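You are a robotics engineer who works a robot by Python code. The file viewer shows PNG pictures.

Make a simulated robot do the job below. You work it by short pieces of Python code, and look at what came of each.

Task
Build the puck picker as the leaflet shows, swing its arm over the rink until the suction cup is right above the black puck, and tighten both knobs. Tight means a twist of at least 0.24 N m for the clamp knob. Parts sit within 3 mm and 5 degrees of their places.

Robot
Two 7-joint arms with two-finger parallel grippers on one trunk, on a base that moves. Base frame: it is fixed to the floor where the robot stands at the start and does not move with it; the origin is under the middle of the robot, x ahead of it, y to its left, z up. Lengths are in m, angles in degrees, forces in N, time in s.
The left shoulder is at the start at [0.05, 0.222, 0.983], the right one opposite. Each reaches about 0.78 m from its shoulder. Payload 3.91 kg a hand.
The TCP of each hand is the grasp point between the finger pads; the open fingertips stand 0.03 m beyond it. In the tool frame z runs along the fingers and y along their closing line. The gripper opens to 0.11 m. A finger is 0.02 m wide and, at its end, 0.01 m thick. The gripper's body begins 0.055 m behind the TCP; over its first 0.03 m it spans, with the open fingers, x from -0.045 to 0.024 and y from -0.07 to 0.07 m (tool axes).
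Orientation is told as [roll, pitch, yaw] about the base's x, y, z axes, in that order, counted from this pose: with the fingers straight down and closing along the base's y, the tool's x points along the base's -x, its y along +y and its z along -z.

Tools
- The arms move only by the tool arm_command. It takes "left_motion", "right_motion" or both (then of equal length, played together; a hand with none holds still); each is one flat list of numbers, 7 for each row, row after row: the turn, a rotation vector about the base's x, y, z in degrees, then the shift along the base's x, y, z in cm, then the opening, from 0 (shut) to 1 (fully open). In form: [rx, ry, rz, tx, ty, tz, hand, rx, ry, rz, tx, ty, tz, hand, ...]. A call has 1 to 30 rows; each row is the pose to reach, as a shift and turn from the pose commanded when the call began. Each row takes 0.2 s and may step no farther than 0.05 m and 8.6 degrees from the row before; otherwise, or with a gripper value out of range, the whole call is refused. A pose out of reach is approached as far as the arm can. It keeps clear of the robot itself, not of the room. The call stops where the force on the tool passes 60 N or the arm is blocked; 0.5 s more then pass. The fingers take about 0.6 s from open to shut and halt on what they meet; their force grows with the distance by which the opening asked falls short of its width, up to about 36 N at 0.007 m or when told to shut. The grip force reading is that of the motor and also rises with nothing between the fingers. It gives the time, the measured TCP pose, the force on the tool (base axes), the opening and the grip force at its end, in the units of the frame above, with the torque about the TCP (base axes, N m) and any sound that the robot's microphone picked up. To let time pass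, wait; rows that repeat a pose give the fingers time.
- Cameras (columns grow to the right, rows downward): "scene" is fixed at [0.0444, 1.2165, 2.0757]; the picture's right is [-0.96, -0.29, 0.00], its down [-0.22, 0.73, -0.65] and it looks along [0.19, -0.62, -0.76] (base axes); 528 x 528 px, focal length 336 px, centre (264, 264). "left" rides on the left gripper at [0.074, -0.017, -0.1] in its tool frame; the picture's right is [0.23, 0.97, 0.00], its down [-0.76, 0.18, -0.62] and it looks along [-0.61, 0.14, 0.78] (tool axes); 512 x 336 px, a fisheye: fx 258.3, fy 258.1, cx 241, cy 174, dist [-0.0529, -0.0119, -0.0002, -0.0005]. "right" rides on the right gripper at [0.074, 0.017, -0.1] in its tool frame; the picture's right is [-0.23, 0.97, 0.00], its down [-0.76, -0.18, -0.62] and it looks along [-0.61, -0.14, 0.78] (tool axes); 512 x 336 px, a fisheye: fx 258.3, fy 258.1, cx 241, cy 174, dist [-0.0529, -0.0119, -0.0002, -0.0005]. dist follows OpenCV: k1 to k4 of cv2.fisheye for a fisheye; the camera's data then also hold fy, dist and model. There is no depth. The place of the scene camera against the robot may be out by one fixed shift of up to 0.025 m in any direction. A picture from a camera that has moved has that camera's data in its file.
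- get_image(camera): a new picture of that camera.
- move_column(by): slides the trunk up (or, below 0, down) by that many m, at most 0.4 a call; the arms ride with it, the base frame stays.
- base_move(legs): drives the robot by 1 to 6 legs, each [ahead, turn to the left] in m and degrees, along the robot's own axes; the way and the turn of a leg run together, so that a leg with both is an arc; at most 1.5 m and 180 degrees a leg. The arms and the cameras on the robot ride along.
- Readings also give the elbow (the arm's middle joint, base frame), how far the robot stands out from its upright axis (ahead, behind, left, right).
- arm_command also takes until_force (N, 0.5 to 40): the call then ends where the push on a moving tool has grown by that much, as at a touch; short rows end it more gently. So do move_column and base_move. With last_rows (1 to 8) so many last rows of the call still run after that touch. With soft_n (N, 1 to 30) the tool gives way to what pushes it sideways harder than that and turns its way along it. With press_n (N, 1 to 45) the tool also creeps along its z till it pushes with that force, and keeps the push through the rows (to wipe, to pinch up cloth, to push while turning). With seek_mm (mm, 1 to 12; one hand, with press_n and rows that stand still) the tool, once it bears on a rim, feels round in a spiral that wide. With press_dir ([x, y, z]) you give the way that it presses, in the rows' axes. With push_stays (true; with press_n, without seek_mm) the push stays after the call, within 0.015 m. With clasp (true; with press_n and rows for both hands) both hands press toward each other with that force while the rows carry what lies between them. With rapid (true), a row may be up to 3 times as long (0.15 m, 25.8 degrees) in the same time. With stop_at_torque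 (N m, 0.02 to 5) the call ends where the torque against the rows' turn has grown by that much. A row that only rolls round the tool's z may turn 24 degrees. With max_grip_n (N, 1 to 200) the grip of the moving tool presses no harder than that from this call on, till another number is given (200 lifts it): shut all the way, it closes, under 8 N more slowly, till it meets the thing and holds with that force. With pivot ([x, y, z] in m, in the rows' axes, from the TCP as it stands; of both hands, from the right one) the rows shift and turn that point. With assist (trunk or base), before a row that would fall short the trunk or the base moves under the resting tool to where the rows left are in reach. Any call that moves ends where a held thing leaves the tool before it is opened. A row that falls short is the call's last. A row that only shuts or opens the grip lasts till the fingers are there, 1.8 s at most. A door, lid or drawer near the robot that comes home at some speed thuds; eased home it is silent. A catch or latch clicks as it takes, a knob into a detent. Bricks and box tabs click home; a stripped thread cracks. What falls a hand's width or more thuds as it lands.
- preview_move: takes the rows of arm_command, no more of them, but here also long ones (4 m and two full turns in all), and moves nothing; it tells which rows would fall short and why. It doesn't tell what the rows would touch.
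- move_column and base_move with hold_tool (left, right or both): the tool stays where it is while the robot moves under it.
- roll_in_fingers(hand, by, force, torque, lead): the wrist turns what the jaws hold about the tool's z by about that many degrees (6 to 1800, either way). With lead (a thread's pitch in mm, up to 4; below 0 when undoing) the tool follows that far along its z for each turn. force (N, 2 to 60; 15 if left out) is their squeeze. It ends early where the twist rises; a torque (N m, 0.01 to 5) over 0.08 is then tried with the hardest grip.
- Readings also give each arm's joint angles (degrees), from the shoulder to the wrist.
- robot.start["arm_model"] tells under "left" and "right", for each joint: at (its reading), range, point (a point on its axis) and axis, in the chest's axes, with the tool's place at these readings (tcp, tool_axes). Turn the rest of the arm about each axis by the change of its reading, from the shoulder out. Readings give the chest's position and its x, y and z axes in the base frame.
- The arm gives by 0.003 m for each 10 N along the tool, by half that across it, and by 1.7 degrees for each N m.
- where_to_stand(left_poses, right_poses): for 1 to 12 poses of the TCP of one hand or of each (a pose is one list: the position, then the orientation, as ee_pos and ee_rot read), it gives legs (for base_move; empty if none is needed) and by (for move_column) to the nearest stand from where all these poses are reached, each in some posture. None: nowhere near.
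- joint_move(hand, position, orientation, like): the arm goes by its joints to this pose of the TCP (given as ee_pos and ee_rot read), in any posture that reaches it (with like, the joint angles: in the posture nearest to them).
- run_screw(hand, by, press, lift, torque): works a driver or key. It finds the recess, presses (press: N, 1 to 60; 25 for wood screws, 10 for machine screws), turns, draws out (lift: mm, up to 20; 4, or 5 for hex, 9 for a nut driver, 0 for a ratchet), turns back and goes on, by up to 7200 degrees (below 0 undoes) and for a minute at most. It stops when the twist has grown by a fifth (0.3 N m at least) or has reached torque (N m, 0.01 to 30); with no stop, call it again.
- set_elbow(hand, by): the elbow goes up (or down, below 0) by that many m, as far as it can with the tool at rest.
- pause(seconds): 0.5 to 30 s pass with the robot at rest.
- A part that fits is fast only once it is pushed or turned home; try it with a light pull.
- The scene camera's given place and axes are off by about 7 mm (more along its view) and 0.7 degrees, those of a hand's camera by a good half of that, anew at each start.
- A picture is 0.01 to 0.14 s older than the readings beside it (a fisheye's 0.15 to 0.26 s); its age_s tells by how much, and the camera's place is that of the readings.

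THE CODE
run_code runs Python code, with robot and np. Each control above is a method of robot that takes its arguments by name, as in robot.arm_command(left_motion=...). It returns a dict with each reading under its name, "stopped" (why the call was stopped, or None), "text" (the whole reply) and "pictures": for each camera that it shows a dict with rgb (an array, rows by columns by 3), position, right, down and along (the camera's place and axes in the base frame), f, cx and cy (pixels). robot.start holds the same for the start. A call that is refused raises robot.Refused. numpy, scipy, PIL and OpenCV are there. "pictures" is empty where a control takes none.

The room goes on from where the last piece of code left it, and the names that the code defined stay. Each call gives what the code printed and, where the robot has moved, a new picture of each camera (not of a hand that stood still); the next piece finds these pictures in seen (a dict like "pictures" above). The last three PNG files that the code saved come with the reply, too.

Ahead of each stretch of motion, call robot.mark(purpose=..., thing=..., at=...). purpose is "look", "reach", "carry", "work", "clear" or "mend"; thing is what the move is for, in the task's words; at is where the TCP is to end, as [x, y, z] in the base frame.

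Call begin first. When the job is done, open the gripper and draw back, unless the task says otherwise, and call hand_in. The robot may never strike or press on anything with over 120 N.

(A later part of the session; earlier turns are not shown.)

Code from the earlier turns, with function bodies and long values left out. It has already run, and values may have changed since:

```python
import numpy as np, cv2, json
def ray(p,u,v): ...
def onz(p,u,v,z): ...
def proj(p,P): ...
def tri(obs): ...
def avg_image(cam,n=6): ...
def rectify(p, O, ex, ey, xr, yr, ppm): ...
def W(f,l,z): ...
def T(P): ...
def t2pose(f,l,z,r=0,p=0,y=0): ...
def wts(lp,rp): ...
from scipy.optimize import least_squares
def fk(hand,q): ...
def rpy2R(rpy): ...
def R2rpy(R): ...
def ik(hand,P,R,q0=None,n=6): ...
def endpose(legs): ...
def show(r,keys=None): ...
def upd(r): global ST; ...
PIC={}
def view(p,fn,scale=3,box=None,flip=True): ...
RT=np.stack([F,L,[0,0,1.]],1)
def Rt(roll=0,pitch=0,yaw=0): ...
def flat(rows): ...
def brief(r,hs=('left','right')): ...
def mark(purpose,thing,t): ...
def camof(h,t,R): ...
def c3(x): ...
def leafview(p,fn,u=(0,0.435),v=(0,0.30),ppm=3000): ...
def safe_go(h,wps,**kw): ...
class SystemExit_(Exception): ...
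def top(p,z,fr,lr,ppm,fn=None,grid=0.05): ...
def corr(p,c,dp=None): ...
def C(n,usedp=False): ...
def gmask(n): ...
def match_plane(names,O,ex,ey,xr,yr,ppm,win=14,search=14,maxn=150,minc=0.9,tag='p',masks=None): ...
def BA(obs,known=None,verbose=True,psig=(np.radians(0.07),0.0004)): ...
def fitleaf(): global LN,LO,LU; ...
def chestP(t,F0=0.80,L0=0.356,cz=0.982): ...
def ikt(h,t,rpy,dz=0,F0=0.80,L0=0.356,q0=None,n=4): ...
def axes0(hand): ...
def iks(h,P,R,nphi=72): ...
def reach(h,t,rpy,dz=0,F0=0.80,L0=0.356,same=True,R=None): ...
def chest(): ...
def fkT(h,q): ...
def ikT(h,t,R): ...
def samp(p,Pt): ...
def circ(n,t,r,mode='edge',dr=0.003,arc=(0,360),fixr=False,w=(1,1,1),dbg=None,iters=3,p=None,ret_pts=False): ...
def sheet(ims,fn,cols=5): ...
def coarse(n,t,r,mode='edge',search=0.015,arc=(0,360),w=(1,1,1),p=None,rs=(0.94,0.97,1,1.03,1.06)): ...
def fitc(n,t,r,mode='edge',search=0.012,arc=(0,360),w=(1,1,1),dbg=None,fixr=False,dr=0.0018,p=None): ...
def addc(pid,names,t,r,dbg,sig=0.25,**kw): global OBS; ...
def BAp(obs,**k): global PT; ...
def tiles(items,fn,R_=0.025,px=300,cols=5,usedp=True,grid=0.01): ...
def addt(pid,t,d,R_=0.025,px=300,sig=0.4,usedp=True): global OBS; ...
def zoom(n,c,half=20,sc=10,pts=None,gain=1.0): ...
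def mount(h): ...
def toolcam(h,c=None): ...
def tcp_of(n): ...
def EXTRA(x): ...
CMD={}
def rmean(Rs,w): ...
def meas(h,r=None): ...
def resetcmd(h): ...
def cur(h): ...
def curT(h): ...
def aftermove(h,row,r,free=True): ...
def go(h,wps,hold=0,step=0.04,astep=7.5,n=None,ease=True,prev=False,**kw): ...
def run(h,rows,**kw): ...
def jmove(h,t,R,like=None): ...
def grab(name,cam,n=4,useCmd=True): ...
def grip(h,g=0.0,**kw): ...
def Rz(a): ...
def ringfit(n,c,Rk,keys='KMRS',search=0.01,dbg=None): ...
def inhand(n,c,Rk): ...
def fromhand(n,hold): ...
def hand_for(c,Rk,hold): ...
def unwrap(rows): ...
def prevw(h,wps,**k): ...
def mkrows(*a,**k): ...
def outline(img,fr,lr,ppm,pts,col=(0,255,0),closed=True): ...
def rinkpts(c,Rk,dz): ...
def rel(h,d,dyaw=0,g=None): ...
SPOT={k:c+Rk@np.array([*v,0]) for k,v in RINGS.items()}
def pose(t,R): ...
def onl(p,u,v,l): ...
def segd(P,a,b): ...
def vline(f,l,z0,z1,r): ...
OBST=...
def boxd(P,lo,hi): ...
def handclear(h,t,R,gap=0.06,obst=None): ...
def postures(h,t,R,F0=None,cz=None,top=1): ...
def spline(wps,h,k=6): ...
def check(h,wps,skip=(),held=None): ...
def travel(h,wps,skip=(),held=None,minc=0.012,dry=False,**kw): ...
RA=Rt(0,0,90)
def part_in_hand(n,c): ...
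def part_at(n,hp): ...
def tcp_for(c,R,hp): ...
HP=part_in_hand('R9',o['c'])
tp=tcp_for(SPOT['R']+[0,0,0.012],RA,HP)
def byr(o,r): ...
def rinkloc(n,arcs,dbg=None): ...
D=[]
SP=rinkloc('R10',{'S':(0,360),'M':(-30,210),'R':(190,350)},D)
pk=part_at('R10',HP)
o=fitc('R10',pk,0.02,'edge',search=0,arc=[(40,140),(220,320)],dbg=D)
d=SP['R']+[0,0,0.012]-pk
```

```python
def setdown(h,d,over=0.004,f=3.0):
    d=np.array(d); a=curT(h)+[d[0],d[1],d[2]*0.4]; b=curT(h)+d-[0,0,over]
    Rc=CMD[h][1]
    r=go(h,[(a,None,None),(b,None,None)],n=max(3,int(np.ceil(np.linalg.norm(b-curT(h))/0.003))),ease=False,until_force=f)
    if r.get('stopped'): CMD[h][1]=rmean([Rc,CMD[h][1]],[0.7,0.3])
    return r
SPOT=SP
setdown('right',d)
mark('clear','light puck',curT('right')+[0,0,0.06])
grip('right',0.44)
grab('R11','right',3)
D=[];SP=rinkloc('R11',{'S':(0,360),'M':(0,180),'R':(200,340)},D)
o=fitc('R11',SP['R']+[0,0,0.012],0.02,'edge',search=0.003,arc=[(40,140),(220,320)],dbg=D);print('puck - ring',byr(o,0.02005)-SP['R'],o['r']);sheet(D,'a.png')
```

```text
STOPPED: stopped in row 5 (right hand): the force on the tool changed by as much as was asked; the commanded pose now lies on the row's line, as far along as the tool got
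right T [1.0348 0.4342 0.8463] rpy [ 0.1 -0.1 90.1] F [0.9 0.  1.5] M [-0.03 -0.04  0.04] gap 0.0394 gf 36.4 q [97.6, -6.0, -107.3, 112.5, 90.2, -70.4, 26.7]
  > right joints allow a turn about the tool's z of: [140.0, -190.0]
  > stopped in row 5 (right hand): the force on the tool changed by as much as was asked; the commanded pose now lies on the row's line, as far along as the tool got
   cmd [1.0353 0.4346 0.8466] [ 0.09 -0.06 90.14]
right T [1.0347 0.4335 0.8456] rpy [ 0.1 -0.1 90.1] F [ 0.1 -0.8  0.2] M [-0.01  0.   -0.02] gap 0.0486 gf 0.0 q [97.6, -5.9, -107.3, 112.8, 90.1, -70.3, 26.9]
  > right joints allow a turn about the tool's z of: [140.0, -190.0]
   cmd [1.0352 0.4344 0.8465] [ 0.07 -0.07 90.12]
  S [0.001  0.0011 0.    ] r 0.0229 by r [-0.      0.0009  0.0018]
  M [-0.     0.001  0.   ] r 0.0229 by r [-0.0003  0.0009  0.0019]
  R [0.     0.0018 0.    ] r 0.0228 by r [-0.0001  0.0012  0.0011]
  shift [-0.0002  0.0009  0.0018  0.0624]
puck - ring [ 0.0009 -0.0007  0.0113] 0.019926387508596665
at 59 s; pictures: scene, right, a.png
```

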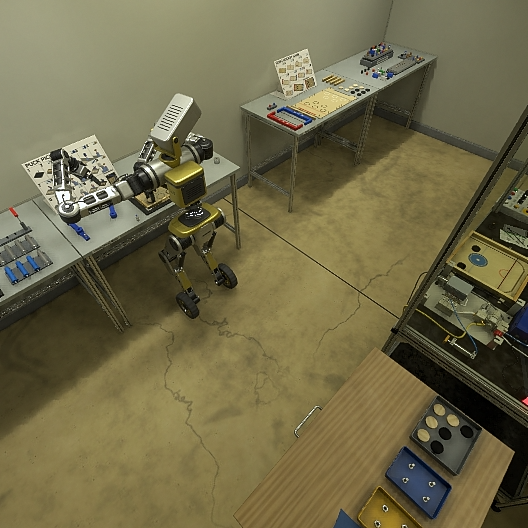

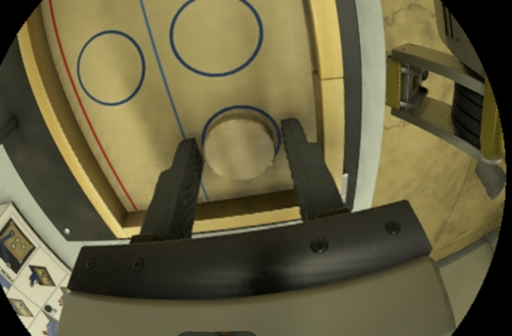

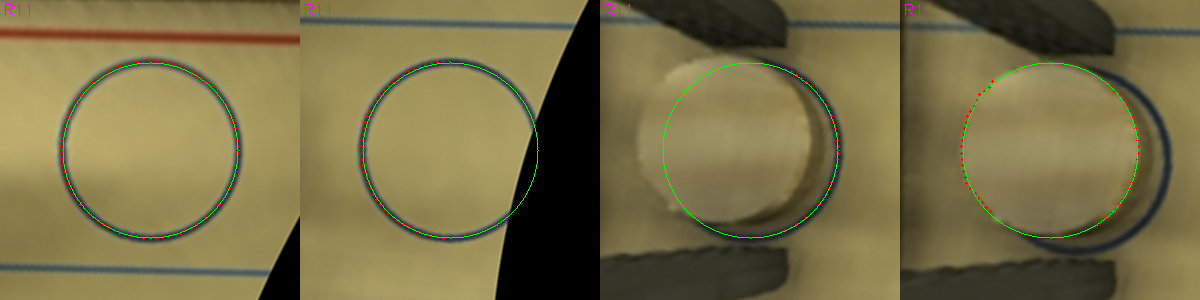

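```python
SPOT={k:(SPOT[k]+SP[k])/2 for k in SP}
def leangrasp(c,R,zt=0.7997,back=0.003):
    A=RT.T@R; hz=A[:2,2]/np.linalg.norm(A[:2,2])
    return np.r_[np.array(c[:2])-back*hz,zt]-A@np.array([0.0094,0,0.0312])
RB=Rt(0,-27,-7); pB=np.array([1.4945,0.0545,0.810]); tB=leangrasp(pB,RB); print(tB,postures('right',tB,RB))
way=[(curT('right')+[0,0,0.075],None,0.45),((1.10,0.24,0.95),Rt(0,-5,45),0.55),((1.33,0.14,0.94),Rt(0,-20,0),0.55),(tB+[-0.015,0.005,0.06],RB,0.55),(tB+[-0.003,0,0.018],RB,0.55)]
travel('right',way,dry=True)
mark('reach','light puck',tB)
travel('right',way)
grab('R12','right',3); print('elbow',T(ST['right_elbow']))
D=[];o=fitc('R12',pB,0.02,'in',w=(1,0.3,-1),dbg=D);print(o['c'],o['r'],byr(o,0.02005));sheet(D,'a.png')
```

```text
[1.4858 0.0556 0.8318] {'margin': 37, 'n': 32, 'q': [85, 25, -105, 39, 89, -50, 25], 'elbow': [1.12, 0.02, 1.07], 'fore': {'quill': 0.052, 'post': 0.291, 'col': 0.202, 'foot': 0.195, 'cw': 0.216, 'bush': 0.121}}
clearance {'bush': ('cam', 0.048, [1.48, 0.06, 0.85])}
10 every row is in reach
clearance {'bush': ('cam', 0.048, [1.48, 0.06, 0.85])}
right T [1.4823 0.0547 0.8488] rpy [  0.  -26.9  -7.3] F [0.2 1.2 0.1] M [-0.04 -0.02  0.  ] gap 0.0597 gf 0.1 q [85.8, 27.3, -102.2, 42.8, 85.6, -53.1, 27.2]
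  > right joints allow a turn about the tool's z of: [140.0, -200.0]
   cmd [1.4827 0.0555 0.8498] [ -0.02 -26.98  -7.08]
elbow [1.1202 0.014  1.0774]
[1.4934 0.0579 0.81  ] 0.019762599424447573 [1.4951 0.0575 0.8086]
at 64 s; pictures: scene, right, a.png
```

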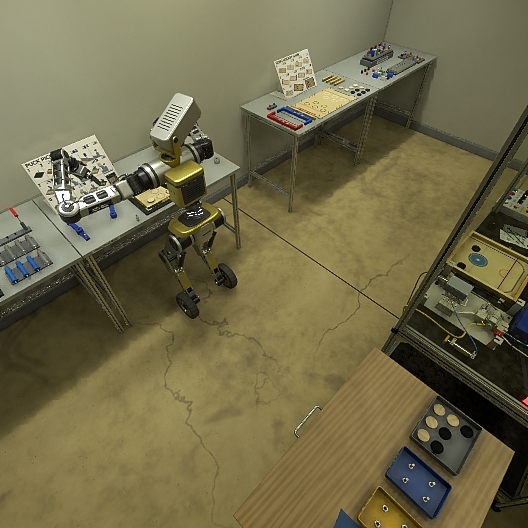

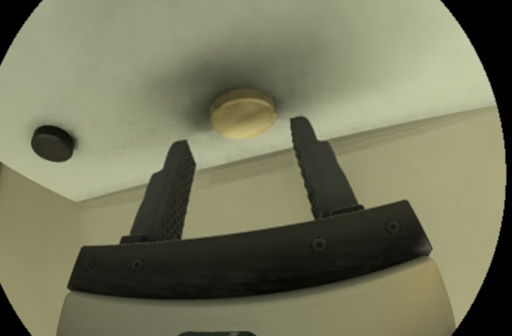

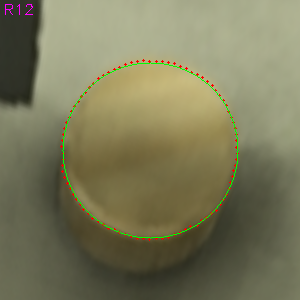

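```python
def frame_shift(n,h): return curT(h)-PIC[n]['tcp']   # picture frame -> commanded frame
tB=leangrasp((1.495,0.0575),RB,zt=0.7988)+frame_shift('R12','right')
go('right',[(tB,RB,0.47)],n=4)
grip('right',0)
grab('R13','right',3)
D=[];o=fitc('R13',(1.495,0.0575,0.809),0.02,'in',w=(1,0.3,-1),search=0.005,dbg=D);cB=byr(o,0.02005);print(o['c'],o['r'],cB)
HP=part_in_hand('R13',cB);print(HP)
RS=Rt(0,-27,25); tp=tcp_for(SPOT['S']+[0,0,0.012],RS,HP); print(tp,postures('right',tp,RS))
way=[(curT('right')+[-0.015,0.005,0.06],None,0),((1.30,0.16,0.93),None,0),((1.09,0.25,0.94),Rt(0,-27,15),0),(tp+[0,0,0.06],RS,0),(tp+[0,0,0.008],None,0)]
travel('right',way,held=(0.025,0.04),dry=True);sheet(D,'a.png')
```

```text
right T [1.4856 0.0586 0.8314] rpy [ -0.  -27.1  -7. ] F [ 0.5 -0.4  1.9] M [0.04 0.01 0.02] gap 0.0516 gf 0.0 q [83.3, 24.9, -101.2, 38.5, 85.9, -51.3, 24.9]
  > right joints allow a turn about the tool's z of: [140.0, -190.0]
   cmd [1.4863 0.0587 0.8311] [  0.   -27.03  -7.  ]
right T [1.4855 0.0589 0.8314] rpy [  0.  -27.2  -7. ] F [-0.  -1.   2.9] M [-0.02 -0.    0.01] gap 0.0396 gf 35.7 q [83.3, 25.1, -101.3, 38.8, 85.8, -51.2, 25.2]
  > right joints allow a turn about the tool's z of: [140.0, -190.0]
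   cmd [1.4863 0.0587 0.8312] [  0.   -27.06  -7.  ]
[1.4973 0.0572 0.809 ] 0.020823739248935012 [1.4928 0.0584 0.8118]
[0.0032 0.0005 0.0206]
[1.0909 0.365  0.8452] {'margin': 11, 'n': 34, 'q': [128, -12, -134, 133, 50, -43, 138], 'elbow': [1.08, 0.21, 1.27], 'fore': {'quill': 0.387, 'post': 0.167, 'col': 0.192, 'foot': 0.448, 'cw': 0.416, 'bush': 0.383}}
clearance {'bush': ('cam', 0.044, [1.48, 0.06, 0.84])}
9 right hand would fall short: row 7, 8 (row 7: joint 4 at its end (1 is at the shoulder); short by 0.057 m and 6.0 degrees; another posture of the arm reaches the last pose; with assist the robot looks for a place from which the rows are in reach)
at 66 s; pictures: scene, right, a.png
```

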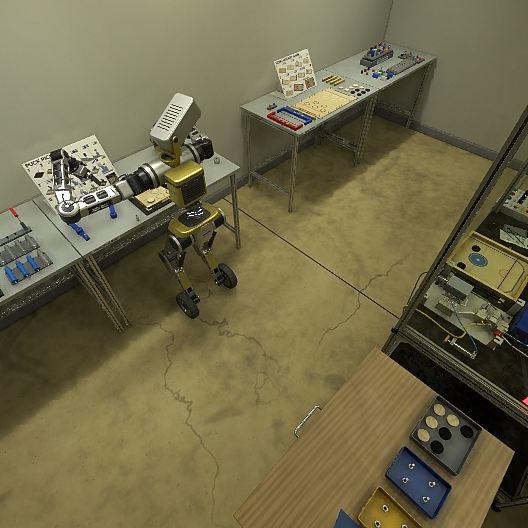

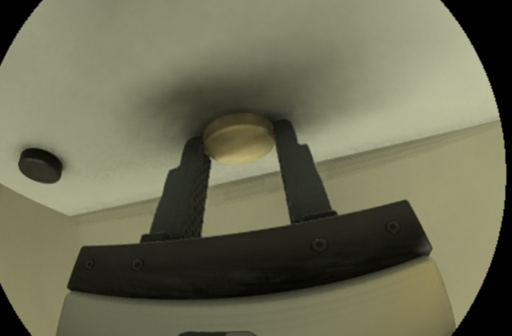

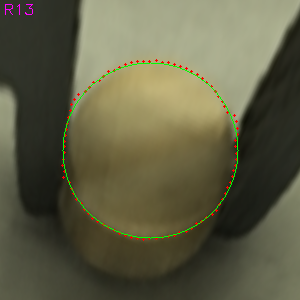

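```python
HP=part_in_hand('R13',(1.4934,0.0583,0.8114))
RS=Rt(0,-27,110); tp=tcp_for(SPOT['S']+[0,0,0.012],RS,HP); print(tp,postures('right',tp,RS))
way=[(curT('right')+[-0.015,0.005,0.06],None,0),((1.30,0.17,0.93),Rt(0,-27,20),0),((1.10,0.28,0.935),Rt(0,-27,100),0),(tp+[0,0,0.06],RS,0),(tp+[0,0,0.008],None,0)]
travel('right',way,held=(0.025,0.04),dry=True)
```

```text
[1.0995 0.3616 0.8456] {'margin': 24, 'n': 25, 'q': [102, 24, -121, 120, 100, -37, -26], 'elbow': [1.12, 0.03, 1.15], 'fore': {'quill': 0.223, 'post': 0.092, 'col': 0.15, 'foot': 0.296, 'cw': 0.287, 'bush': 0.264}}
clearance {'post': ('body', 0.025, [1.1, 0.36, 0.88]), 'bush': ('cam', 0.044, [1.48, 0.06, 0.84])}
10 every row is in reach
at 66 s; pictures: scene
```

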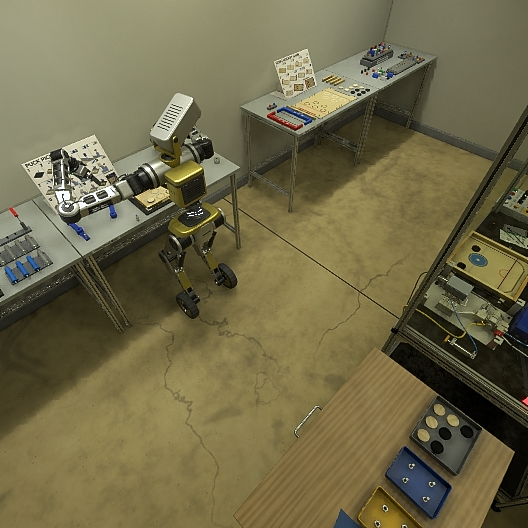

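```python
RS=Rt(0,-27,122); tp=tcp_for(SPOT['M']+[0,0,0.012],RS,HP); print(tp,postures('right',tp,RS))
way=[(curT('right')+[-0.015,0.005,0.06],None,0),((1.30,0.17,0.93),Rt(0,-27,20),0),((1.09,0.29,0.935),Rt(0,-27,105),0),(tp+[0,0,0.06],RS,0),(tp+[0,0,0.008],None,0)]
mark('carry','light puck',tp)
travel('right',way,held=(0.025,0.04))
grab('R14','right',3)
view(PIC['R14'],'b.png',3,(0,0,512,260),False)
D=[];pk=part_at('R14',HP);o=fitc('R14',pk,0.02,'edge',search=0.003,arc=[(80,170),(260,350)],dbg=D);print(pk,o['c'],o['r'])
SP=rinkloc('R14',{'S':(0,360),'M':(230,370)},D);sheet(D,'a.png')
d=SP['M']+[0,0,0.012]-pk;print(d)
```

```text
[1.0378 0.3637 0.8456] {'margin': 17, 'n': 26, 'q': [109, 17, -127, 127, 102, -30, -29], 'elbow': [1.12, 0.06, 1.18], 'fore': {'quill': 0.254, 'post': 0.117, 'col': 0.154, 'foot': 0.335, 'cw': 0.324, 'bush': 0.296}}
clearance {'bush': ('cam', 0.044, [1.48, 0.06, 0.84])}
right T [1.0376 0.3637 0.8529] rpy [ -0.2 -26.9 122. ] F [-0.8 -0.1  0.1] M [-0.    0.04  0.03] gap 0.0396 gf 36.2 q [90.3, 27.1, -108.0, 128.1, 90.4, -50.9, -25.4]
  > right joints allow a turn about the tool's z of: [250.0, -140.0]
   cmd [1.0377 0.3637 0.8533] [ -0.02 -26.97 121.99]
[1.0331 0.3694 0.8325] [1.0324 0.3709 0.8325] 0.018990616405367543
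  S [-0.002  -0.0014  0.    ] r 0.0221 by r [-0.0017  0.0011 -0.0021]
  M [-0.0009 -0.0011  0.    ] r 0.0222 by r [-0.0017  0.0007 -0.0015]
  shift [-0.0018  0.0007 -0.0016 -0.1917]
[-0.0012  0.0009 -0.0087]
at 71 s; pictures: scene, right, b.png, a.png
```

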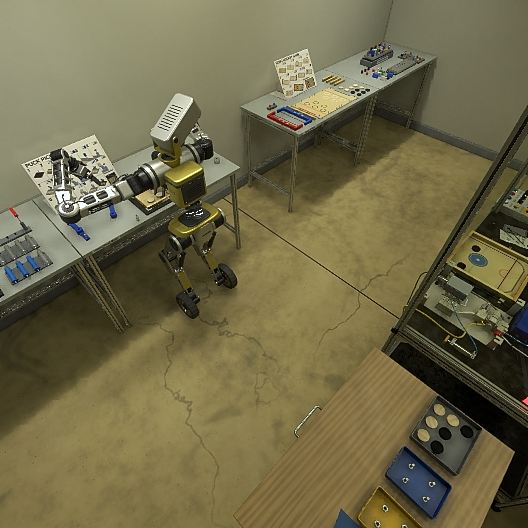

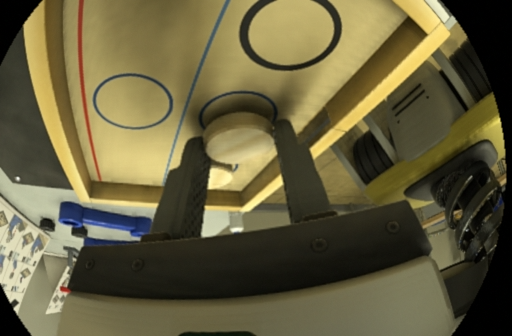

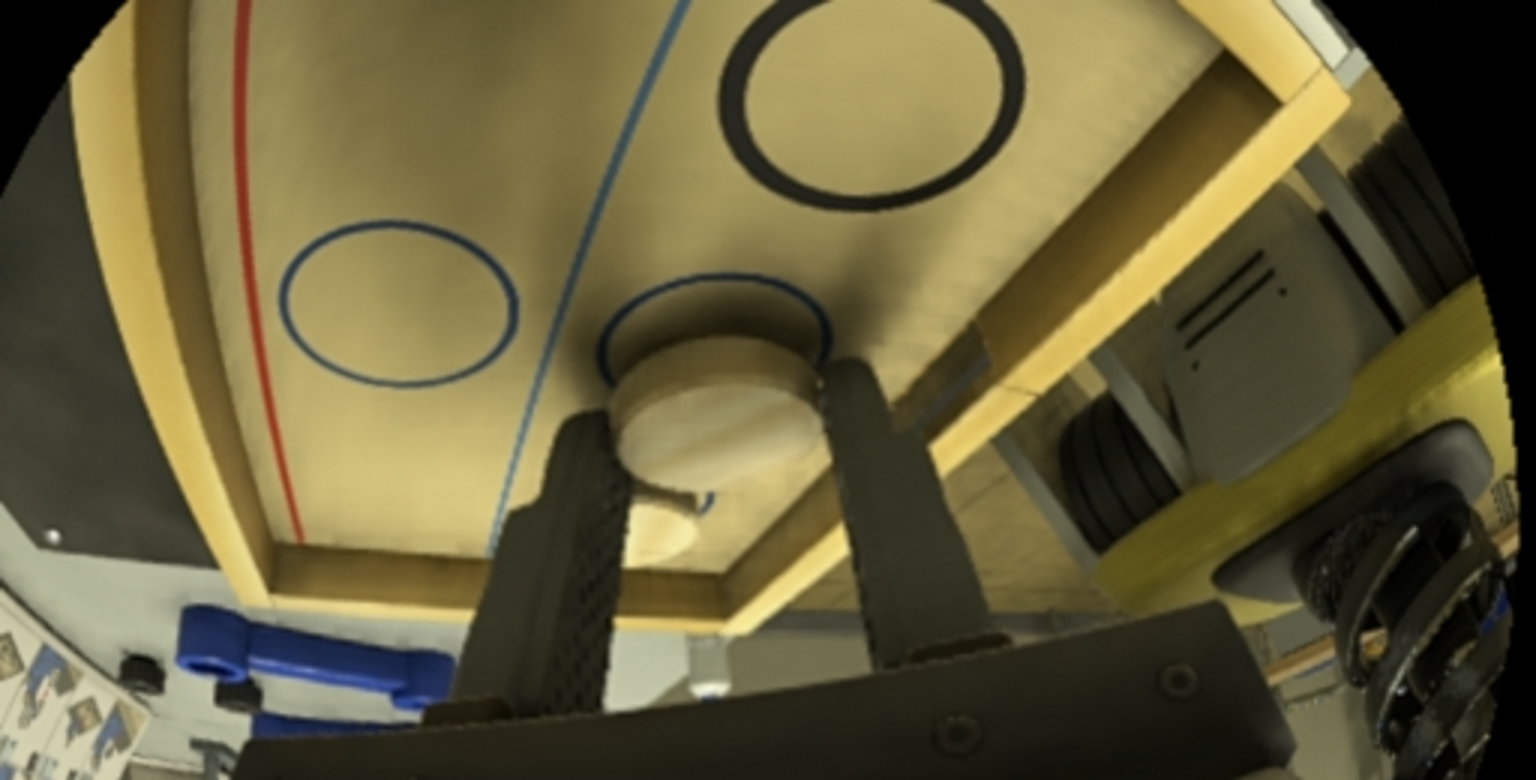

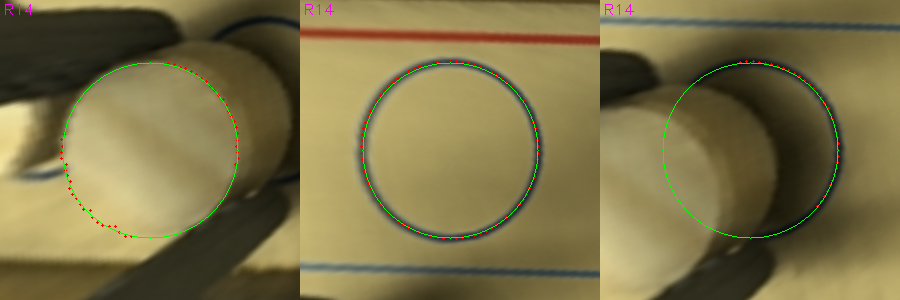

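```python
setdown('right',d+[0.0003,-0.0005,0])
grab('R15','right',3)
D=[];SP=rinkloc('R15',{'S':(0,360),'M':(240,370)},D)
o=fitc('R15',SP['M']+[0,0,0.001],0.0198,'edge',search=0,dr=0.0022,arc=(240,365),fixr=True,dbg=D);print('bottom edge - ring',o['c']-SP['M'])
print('model',part_at('R15',HP)-SP['M'])
D.append(top(C('R15'),SP['M'][2],(SP['M'][0]-.035,SP['M'][0]+.035),(SP['M'][1]-.035,SP['M'][1]+.035),6000,grid=None));sheet(D,'a.png')
```

```text
STOPPED: stopped in row 4 (right hand): the force on the tool changed by as much as was asked; the commanded pose now lies on the row's line, as far along as the tool got
right T [1.0363 0.3631 0.8477] rpy [ -0.1 -26.9 122. ] F [ 0.5  0.8 -0.3] M [-0.03  0.01  0.  ] gap 0.0396 gf 36.1 q [89.7, 27.0, -108.5, 128.0, 89.4, -50.6, -25.0]
  > right joints allow a turn about the tool's z of: [250.0, -140.0]
  > stopped in row 4 (right hand): the force on the tool changed by as much as was asked; the commanded pose now lies on the row's line, as far along as the tool got
   cmd [1.0365 0.364  0.8474] [ -0.14 -26.92 122.02]
  S [-0.001   0.0028  0.    ] r 0.0229 by r [-0.0012  0.0012  0.0013]
  M [-0.0021  0.0027  0.    ] r 0.0229 by r [-0.0015  0.0012  0.0012]
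  shift [-0.0013  0.0008  0.0015  0.083 ]
bottom edge - ring [ 0.0022 -0.0014  0.001 ]
model [ 0.     -0.0004  0.0123]
at 72 s; pictures: scene, right, a.png
```

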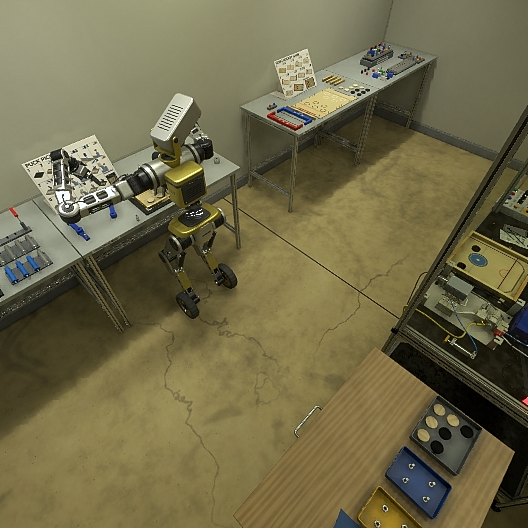

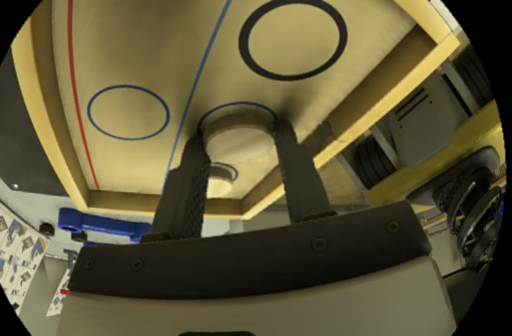

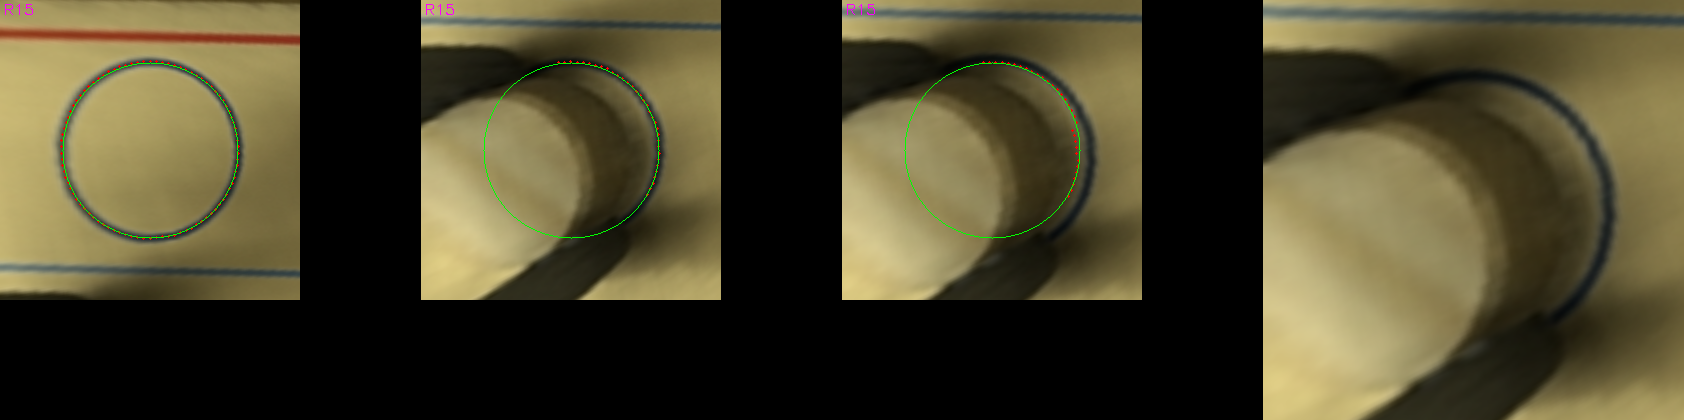

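```python
mark('clear','light puck',curT('right')+[0,0,0.07])
grip('right',0.44)
grab('R16','right',3)
D=[];SP=rinkloc('R16',{'S':(0,360),'M':(240,370)},D)
o=fitc('R16',SP['M']+[0,0,0.012],0.019,'in',w=(1,.5,0),search=0.004,dbg=D);print('top - ring',o['c']-SP['M'],o['r']);sheet(D,'a.png')
# black puck from the pictures so far
def fitcyl(n,c,r,z0,z1,dbg=None,mode='out',dr=0.003,w=(1,1,1),skip=None):
    """axis of an upright cylinder from its outline: far half of the top, near half of the bottom"""
    p=C(n);cam=T(p['position']);az=np.degrees(np.arctan2(c[1]-cam[1],c[0]-cam[0]))
    a=circ(n,(c[0],c[1],z1),r,mode,dr,(az-85,az+85),True,w,dbg);b=circ(n,(c[0],c[1],z0),r,mode,dr,(az+95,az+265),True,w,dbg);return a['c'],b['c']
for n in('R8','R9','R12','R5','R2'): print(n,fitcyl(n,(1.452,-0.085),0.0197,0.8,0.81))
```

```text
right T [1.0362 0.363  0.8477] rpy [ -0.1 -26.9 122. ] F [-0.7  1.4 -0.4] M [-0.02 -0.01 -0.03] gap 0.0485 gf 0.0 q [89.7, 27.0, -108.5, 128.0, 89.4, -50.6, -25.0]
  > right joints allow a turn about the tool's z of: [250.0, -140.0]
   cmd [1.0365 0.364  0.8474] [ -0.09 -26.94 122.01]
  S [-0.001   0.0027  0.    ] r 0.0229 by r [-0.0012  0.0011  0.0012]
  M [-0.0021  0.0028  0.    ] r 0.0230 by r [-0.0013  0.0008  0.0015]
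  shift [-0.0013  0.0008  0.0015 -0.0292]
top - ring [-0.0006  0.0014  0.012 ] 0.018956576009283386
R8 (array([ 1.4506, -0.0843,  0.81  ]), array([ 1.4517, -0.0834,  0.8   ]))
R9 (array([ 1.4491, -0.0851,  0.81  ]), array([ 1.4505, -0.0839,  0.8   ]))
R12 (array([ 1.4528, -0.0807,  0.81  ]), array([ 1.4505, -0.0815,  0.8   ]))
R5 (array([ 1.4511, -0.0856,  0.81  ]), array([ 1.4521, -0.087 ,  0.8   ]))
R2 (array([ 1.4513, -0.0845,  0.81  ]), array([ 1.4521, -0.0858,  0.8   ]))
at 73 s; pictures: scene, right, a.png
```

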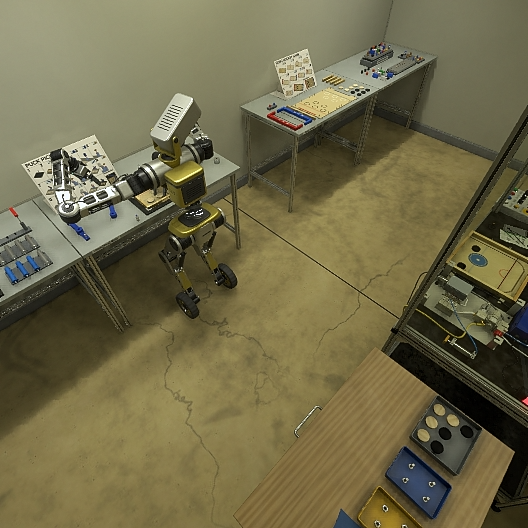

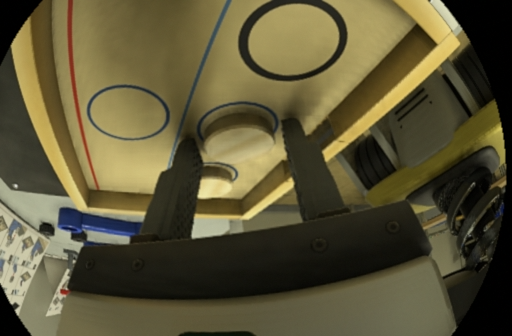

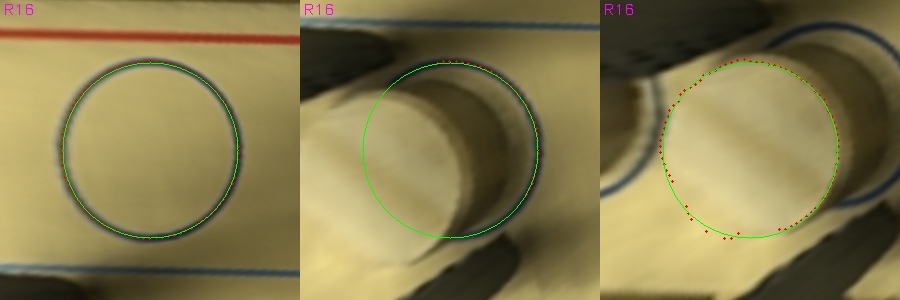

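```python
RK=Rt(0,0,35); tK=np.array([1.451,-0.084,0.832])
print(postures('right',tK,RK,0.88),handclear('right',tK,RK))
way=[(curT('right')+[0.01,-0.015,0.09],None,0.45),((1.16,0.17,1.02),Rt(0,-10,75),0.55),((1.30,-0.03,1.035),RK,0.55),((1.365,-0.082,1.03),RK,0.55)]
mark('reach','black puck',tK)
travel('right',way)
def drive(legs,**kw):
    r=upd(robot.base_move(legs=legs,**kw)); brief(r); print('chest',T(r['chest position']),r['robot x, y, heading'])
    for h in('left','right'): resetcmd(h)
    return r
drive([[0.08,0]])
grab('R17','right',3)
print(fitcyl('R17',(1.451,-0.084),0.0197,0.8,0.81))
```

```text
{'margin': 32, 'n': 31, 'q': [88, 38, -113, 34, 109, -76, -41], 'elbow': [1.17, -0.03, 1.09], 'fore': {'quill': 0.051, 'post': 0.379, 'col': 0.26, 'foot': 0.182, 'cw': 0.222, 'bush': 0.185}} {'quill': ('body', 0.066), 'post': ('body', 0.429), 'col': ('body', 0.347), 'foot': ('cam', 0.138), 'cw': ('cam', 0.274), 'bush': ('body', 0.116)}
clearance {'quill': ('fing', 0.033, [1.27, 0.01, 1.03])}
right T [ 1.3649 -0.0815  1.0302] rpy [ 0.3  0.3 35.1] F [ 0.8  1.1 -0.1] M [ 0.   -0.01  0.  ] gap 0.0604 gf 0.1 q [107.6, 36.8, -106.7, 31.6, 102.5, -99.2, -41.6]
  > right joints allow a turn about the tool's z of: [210.0, -130.0]
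   cmd [ 1.3651 -0.0817  1.0301] [ 0.1   0.09 35.01]
STOPPED: stopped in leg 1: the robot was blocked (the scanner: something stands in the base's way); the commanded pose is now the measured one
left T [1.164  0.6793 1.0495] rpy [  0.  -25.1 -69.9] F [ 0.4 -0.6 -0.1] M [0.02 0.01 0.04] gap 0.1099 gf 0.1 q [59.3, 88.9, -33.7, 117.8, 117.3, -92.5, -35.0]
right T [ 1.3896 -0.0818  1.0316] rpy [ 0.1  0.2 34.9] F [-0.7  0.8 -0.5] M [ 0.04 -0.   -0.02] gap 0.0604 gf 0.0 q [107.7, 37.0, -106.7, 32.2, 102.4, -99.0, -41.3]
  > stops so far: 1
  > stopped in leg 1: the robot was blocked (the scanner: something stands in the base's way); the commanded pose is now the measured one
chest [0.8233 0.3578 1.1014] [0.8931, -0.059, -27.7]
(array([ 1.4515, -0.0854,  0.81  ]), array([ 1.4517, -0.0855,  0.8   ]))
at 79 s; pictures: scene, right, left
```

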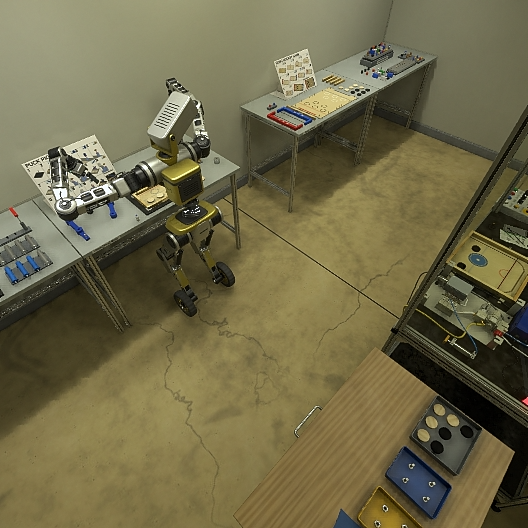

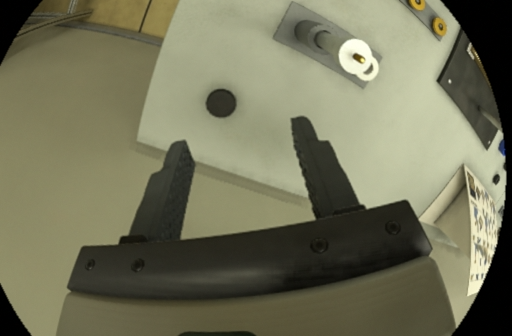

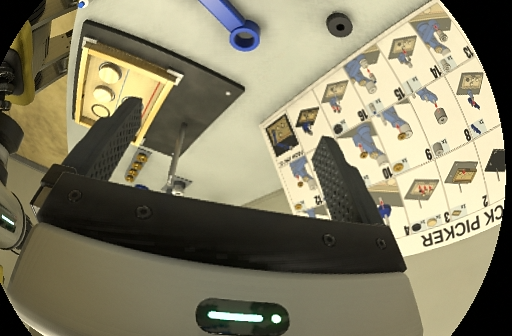

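```python
pK=np.array([1.4515,-0.085,0.811])
ob={k:OBST[k] for k in('quill','foot')}
for le,y in[(-20,15),(-22,25),(-25,30),(-28,35),(-30,45),(-18,5)]:
    R=Rt(0,le,y);t=leangrasp(pK,R,zt=0.8003);po=postures('right',t,R)
    print(le,y,t,po and (po['margin'],po['q'],po['elbow'],po['fore']['quill']),handclear('right',t,R,obst=ob))
print(T(ST['right_elbow']))
```

```text
-20 15 [ 1.4468 -0.0863  0.8328] (32, [62, 27, -7, 34, 30, -81, -35], [1.11, -0.0, 0.99], 0.02) {'quill': ('cam', 0.036), 'foot': ('cam', 0.084)}
-22 25 [ 1.4461 -0.0875  0.8327] (27, [64, 29, -9, 29, 37, -79, -47], [1.11, -0.01, 1.0], 0.03) {'quill': ('body', 0.044), 'foot': ('cam', 0.082)}
-25 30 [ 1.4449 -0.0888  0.8325] (27, [63, 30, -10, 29, 42, -79, -53], [1.11, -0.01, 1.0], 0.038) {'quill': ('body', 0.043), 'foot': ('cam', 0.079)}
-28 35 [ 1.4438 -0.0904  0.8323] (24, [64, 31, -11, 26, 48, -78, -61], [1.11, -0.02, 1.01], 0.046) {'quill': ('body', 0.046), 'foot': ('cam', 0.08)}
-30 45 [ 1.4441 -0.0924  0.832 ] None {'quill': ('body', 0.057), 'foot': ('cam', 0.094)}
-18 5 [ 1.4478 -0.0853  0.8329] (32, [62, 26, -7, 34, 25, -81, -23], [1.12, 0.01, 0.99], 0.013) {'quill': ('cam', 0.017), 'foot': ('cam', 0.092)}
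[ 1.1066 -0.0312  1.1719]
at 79 s; pictures: none, as the robot has not moved
```

```python
RK=Rt(0,-25,30); tK=leangrasp(pK,RK,zt=0.8003)
way=[(tK+[-0.003,-0.003,0.13],RK,0.55),(tK+[-0.002,-0.002,0.018],RK,0.55)]
mark('reach','black puck',tK)
travel('right',way)
grab('R18','right',3); print('elbow',T(ST['right_elbow']))
D=[];print(fitcyl('R18',pK,0.0197,0.8,0.81,D));sheet(D,'a.png')
```

```text
clearance {'quill': ('body', 0.043, [1.44, -0.09, 0.88])}
right T [ 1.4424 -0.0916  0.8496] rpy [ -0.  -25.   30.1] F [-0.5  0.4 -0.1] M [-0.02 -0.01 -0.02] gap 0.0604 gf 0.1 q [82.4, 44.0, -94.6, 34.2, 113.1, -61.6, -46.4]
  > right joints allow a turn about the tool's z of: [220.0, -120.0]
  > stops so far: 1
   cmd [ 1.4428 -0.0908  0.85  ] [ -0.02 -24.97  30.02]
elbow [ 1.0982 -0.0571  1.0712]
(array([ 1.4479, -0.0869,  0.81  ]), array([ 1.4507, -0.0859,  0.8   ]))
at 81 s; pictures: scene, right, a.png
```

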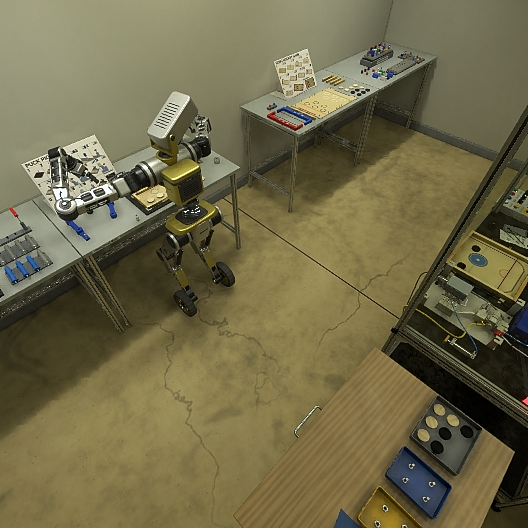

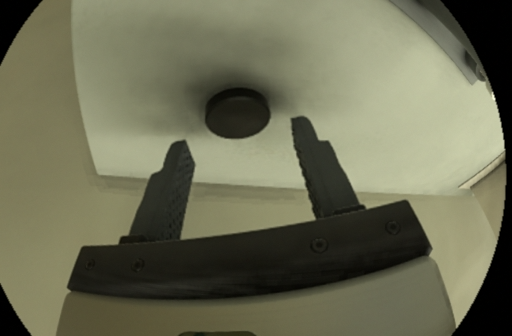

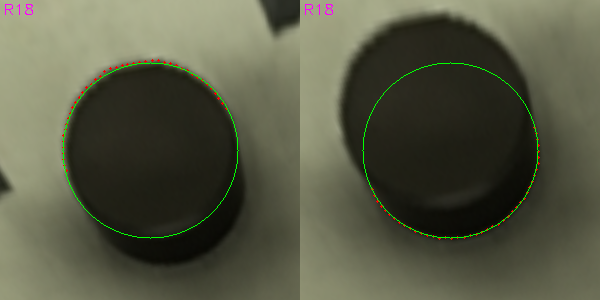

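```python
tK=leangrasp((1.4497,-0.0862),RK,zt=0.8002)+frame_shift('R18','right')
go('right',[(tK,RK,0.47)],n=4)
grip('right',0)
grab('R19','right',3)
D=[];a,b=fitcyl('R19',(1.4497,-0.0862),0.0197,0.801,0.809,D);print(a,b);sheet(D,'a.png')
HP=part_in_hand('R19',np.r_[(a[:2]+b[:2])/2,0.810]);print(HP)
for F0 in(0.70,0.72,0.74):
    print(F0,'K',[(y,(postures('right',tcp_for(SPOT['K']+[0,0,0.011],Rt(0,-25,y),HP),Rt(0,-25,y),F0) or {}).get('margin')) for y in(0,30,60,90,120)])
    print('  C',postures('right',(0.99,0.08,0.832),Rt(0,0,0),F0),'\n  foot',postures('right',(1.222,-0.107,0.832),Rt(0,0,0),F0),'\n  bush',postures('right',(1.314,0.057,0.86),Rt(0,0,0),F0),'\n  post',postures('right',(1.207,0.362,1.0),Rt(0,0,30),F0))
```

```text
right T [ 1.4422 -0.0891  0.8326] rpy [ -0.3 -25.1  30. ] F [-0.4 -0.3 -1.2] M [ 0.03  0.03 -0.01] gap 0.0518 gf 0.0 q [80.2, 42.6, -93.6, 31.7, 113.5, -60.5, -48.2]
  > right joints allow a turn about the tool's z of: [220.0, -120.0]
  > stops so far: 1
   cmd [ 1.443  -0.0899  0.833 ] [ -0.09 -25.02  30.01]
right T [ 1.4423 -0.0888  0.8324] rpy [ -0.2 -25.1  30.1] F [-0.7  0.7  0. ] M [-0.03  0.01  0.02] gap 0.0397 gf 35.7 q [80.2, 42.5, -93.5, 31.7, 113.5, -60.5, -48.2]
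  > right joints allow a turn about the tool's z of: [220.0, -120.0]
  > stops so far: 1
   cmd [ 1.443  -0.0898  0.8331] [ -0.12 -25.03  30.03]
[ 1.4525 -0.0848  0.809 ] [ 1.4512 -0.0851  0.801 ]
[ 0.0007 -0.0004  0.0252]
0.7 K [(0, 11), (30, 7), (60, 10), (90, 19), (120, 30)]
  C {'margin': 9, 'n': 12, 'q': [109, 74, -131, 135, 78, -71, 61], 'elbow': [0.84, -0.15, 1.12], 'fore': {'quill': 0.294, 'post': 0.32, 'col': 0.159, 'foot': 0.29, 'cw': 0.217, 'bush': 0.315}} 
  foot {'margin': 38, 'n': 28, 'q': [87, 53, -103, 55, 97, -77, 1], 'elbow': [0.94, -0.09, 1.09], 'fore': {'quill': 0.092, 'post': 0.431, 'col': 0.272, 'foot': 0.13, 'cw': 0.159, 'bush': 0.205}} 
  bush {'margin': 31, 'n': 32, 'q': [91, 22, -112, 33, 109, -79, 8], 'elbow': [1.03, 0.04, 1.1], 'fore': {'quill': 0.073, 'post': 0.291, 'col': 0.205, 'foot': 0.219, 'cw': 0.236, 'bush': 0.154}} 
  post {'margin': 27, 'n': 21, 'q': [109, 4, -105, 63, 113, -87, 26], 'elbow': [1.03, 0.13, 1.2], 'fore': {'quill': 0.349, 'post': 0.209, 'col': 0.29, 'foot': 0.414, 'cw': 0.378, 'bush': 0.388}}
0.72 K [(0, 8), (30, 4), (60, 7), (90, 15), (120, 25)]
  C {'margin': 5, 'n': 11, 'q': [114, 76, -137, 139, 76, -71, 63], 'elbow': [0.85, -0.15, 1.12], 'fore': {'quill': 0.294, 'post': 0.32, 'col': 0.159, 'foot': 0.29, 'cw': 0.216, 'bush': 0.315}} 
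  foot {'margin': 39, 'n': 27, 'q': [88, 58, -103, 63, 96, -76, 4], 'elbow': [0.94, -0.11, 1.09], 'fore': {'quill': 0.092, 'post': 0.431, 'col': 0.276, 'foot': 0.13, 'cw': 0.16, 'bush': 0.205}} 
  bush {'margin': 36, 'n': 32, 'q': [91, 30, -107, 47, 102, -79, 15], 'elbow': [1.04, 0.0, 1.1], 'fore': {'quill': 0.073, 'post': 0.296, 'col': 0.217, 'foot': 0.215, 'cw': 0.226, 'bush': 0.154}} 
  post {'margin': 29, 'n': 21, 'q': [111, 6, -105, 70, 114, -86, 30], 'elbow': [1.05, 0.12, 1.2], 'fore': {'quill': 0.339, 'post': 0.209, 'col': 0.294, 'foot': 0.407, 'cw': 0.377, 'bush': 0.385}}
0.74 K [(0, 5), (30, 1), (60, 3), (90, 11), (120, 21)]
  C {'margin': 1, 'n': 11, 'q': [121, 78, -146, 143, 73, -70, 64], 'elbow': [0.86, -0.15, 1.12], 'fore': {'quill': 0.294, 'post': 0.32, 'col': 0.159, 'foot': 0.29, 'cw': 0.216, 'bush': 0.315}} 
  foot {'margin': 39, 'n': 23, 'q': [88, 62, -103, 70, 94, -76, 7], 'elbow': [0.94, -0.12, 1.09], 'fore': {'quill': 0.092, 'post': 0.431, 'col': 0.28, 'foot': 0.13, 'cw': 0.161, 'bush': 0.205}} 
  bush {'margin': 37, 'n': 32, 'q': [93, 35, -107, 57, 101, -78, 20], 'elbow': [1.04, -0.02, 1.11], 'fore': {'quill': 0.073, 'post': 0.297, 'col': 0.227, 'foot': 0.213, 'cw': 0.224, 'bush': 0.154}} 
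  post {'margin': 31, 'n': 20, 'q': [112, 8, -105, 77, 114, -84, 34], 'elbow': [1.07, 0.11, 1.21], 'fore': {'quill': 0.329, 'post': 0.209, 'col': 0.299, 'foot': 0.402, 'cw': 0.377, 'bush': 0.381}}
at 83 s; pictures: scene, right, a.png
```

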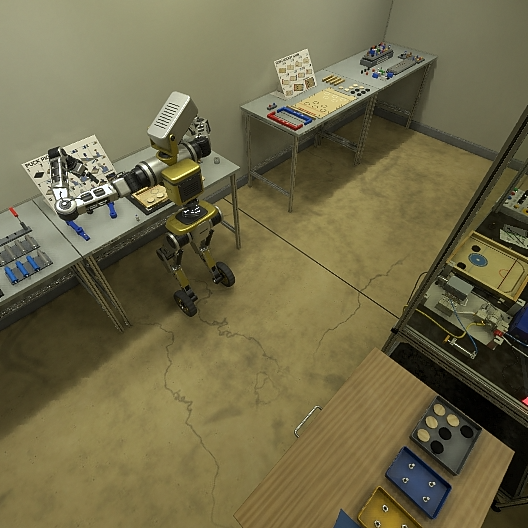

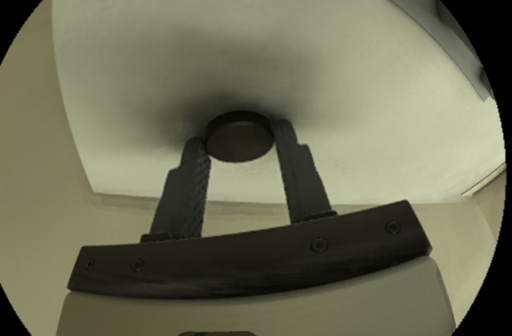

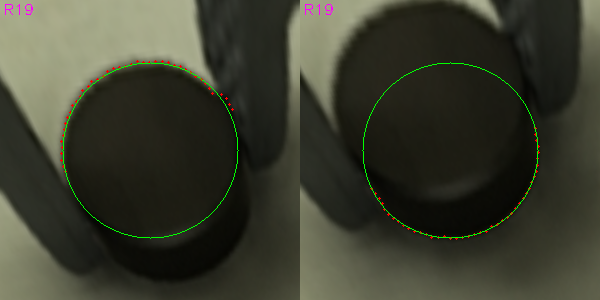

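```python
RS=Rt(0,-25,100); tp=tcp_for(SPOT['K']+[0,0,0.011],RS,HP)
mark('carry','black puck',tp)
way=[(curT('right')+[-0.003,-0.003,0.10],None,0),((1.41,-0.08,1.04),None,0),((1.30,0.06,1.05),Rt(0,-25,55),0),((1.20,0.20,1.0),Rt(0,-25,85),0)]
travel('right',way,held=(0.025,0.04))
drive([[-0.123,0]])
travel('right',[(tp+[0,0,0.07],RS,0),(tp+[0,0,0.008],None,0)],held=(0.025,0.04))
grab('R20','right',3)
view(PIC['R20'],'b.png',3,(0,0,512,260),False)
D=[];pk=part_at('R20',HP)
SP=rinkloc('R20',{'S':(0,360),'K':(200,360)},D);sheet(D,'a.png')
d=SP['K']+[0,0,0.011]-pk;print(d)
```

```text
clearance {'quill': ('body', 0.042, [1.44, -0.09, 0.84])}
right T [1.2002 0.1998 0.9996] rpy [  0.3 -24.8  84.8] F [ 0.9 -0.4  0.1] M [ 0.   -0.04  0.02] gap 0.0397 gf 35.2 q [106.2, 60.5, -94.8, 119.6, 112.9, -72.0, -27.4]
  > right joints allow a turn about the tool's z of: [220.0, -140.0]
  > stops so far: 1
   cmd [1.2002 0.1999 1.    ] [  0.06 -24.95  84.95]
left T [1.0415 0.6813 1.0496] rpy [  0.1 -25.1 -69.9] F [ 0.4  0.1 -0.6] M [ 0.02 -0.02 -0.01] gap 0.1099 gf 0.0 q [59.0, 89.0, -33.6, 117.8, 117.2, -92.3, -35.1]
right T [1.078  0.2002 0.9994] rpy [  0.1 -24.9  85.2] F [-0.2 -0.2  0.8] M [ 0.02 -0.01  0.  ] gap 0.0397 gf 35.7 q [106.1, 60.5, -94.7, 119.6, 113.0, -72.1, -27.8]
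  > stops so far: 1
chest [0.7014 0.3587 1.1028] [0.784, 0.005, -27.3]
clearance {'col': ('cam', 0.048, [1.03, 0.29, 0.86])}
right T [1.0318 0.295  0.8546] rpy [  0.1 -25.3 100. ] F [0.4 0.  0.5] M [-0.02 -0.01 -0.02] gap 0.0397 gf 36.2 q [89.4, 43.3, -105.7, 122.3, 91.7, -53.4, -25.0]
  > right joints allow a turn about the tool's z of: [220.0, -140.0]
  > stops so far: 1
   cmd [1.033  0.2951 0.8552] [  0.04 -25.13  99.99]
  S [0.0001 0.002  0.    ] r 0.0228 by r [-0.0004  0.0004  0.0009]
  K [-0.0006  0.0013  0.    ] r 0.0210 by r [-0.0007  0.0044 -0.0025]
  shift [-0.0006 -0.      0.0011  0.0047]
[ 0.0007 -0.001  -0.0067]
at 90 s; pictures: scene, right, left, b.png, a.png
```

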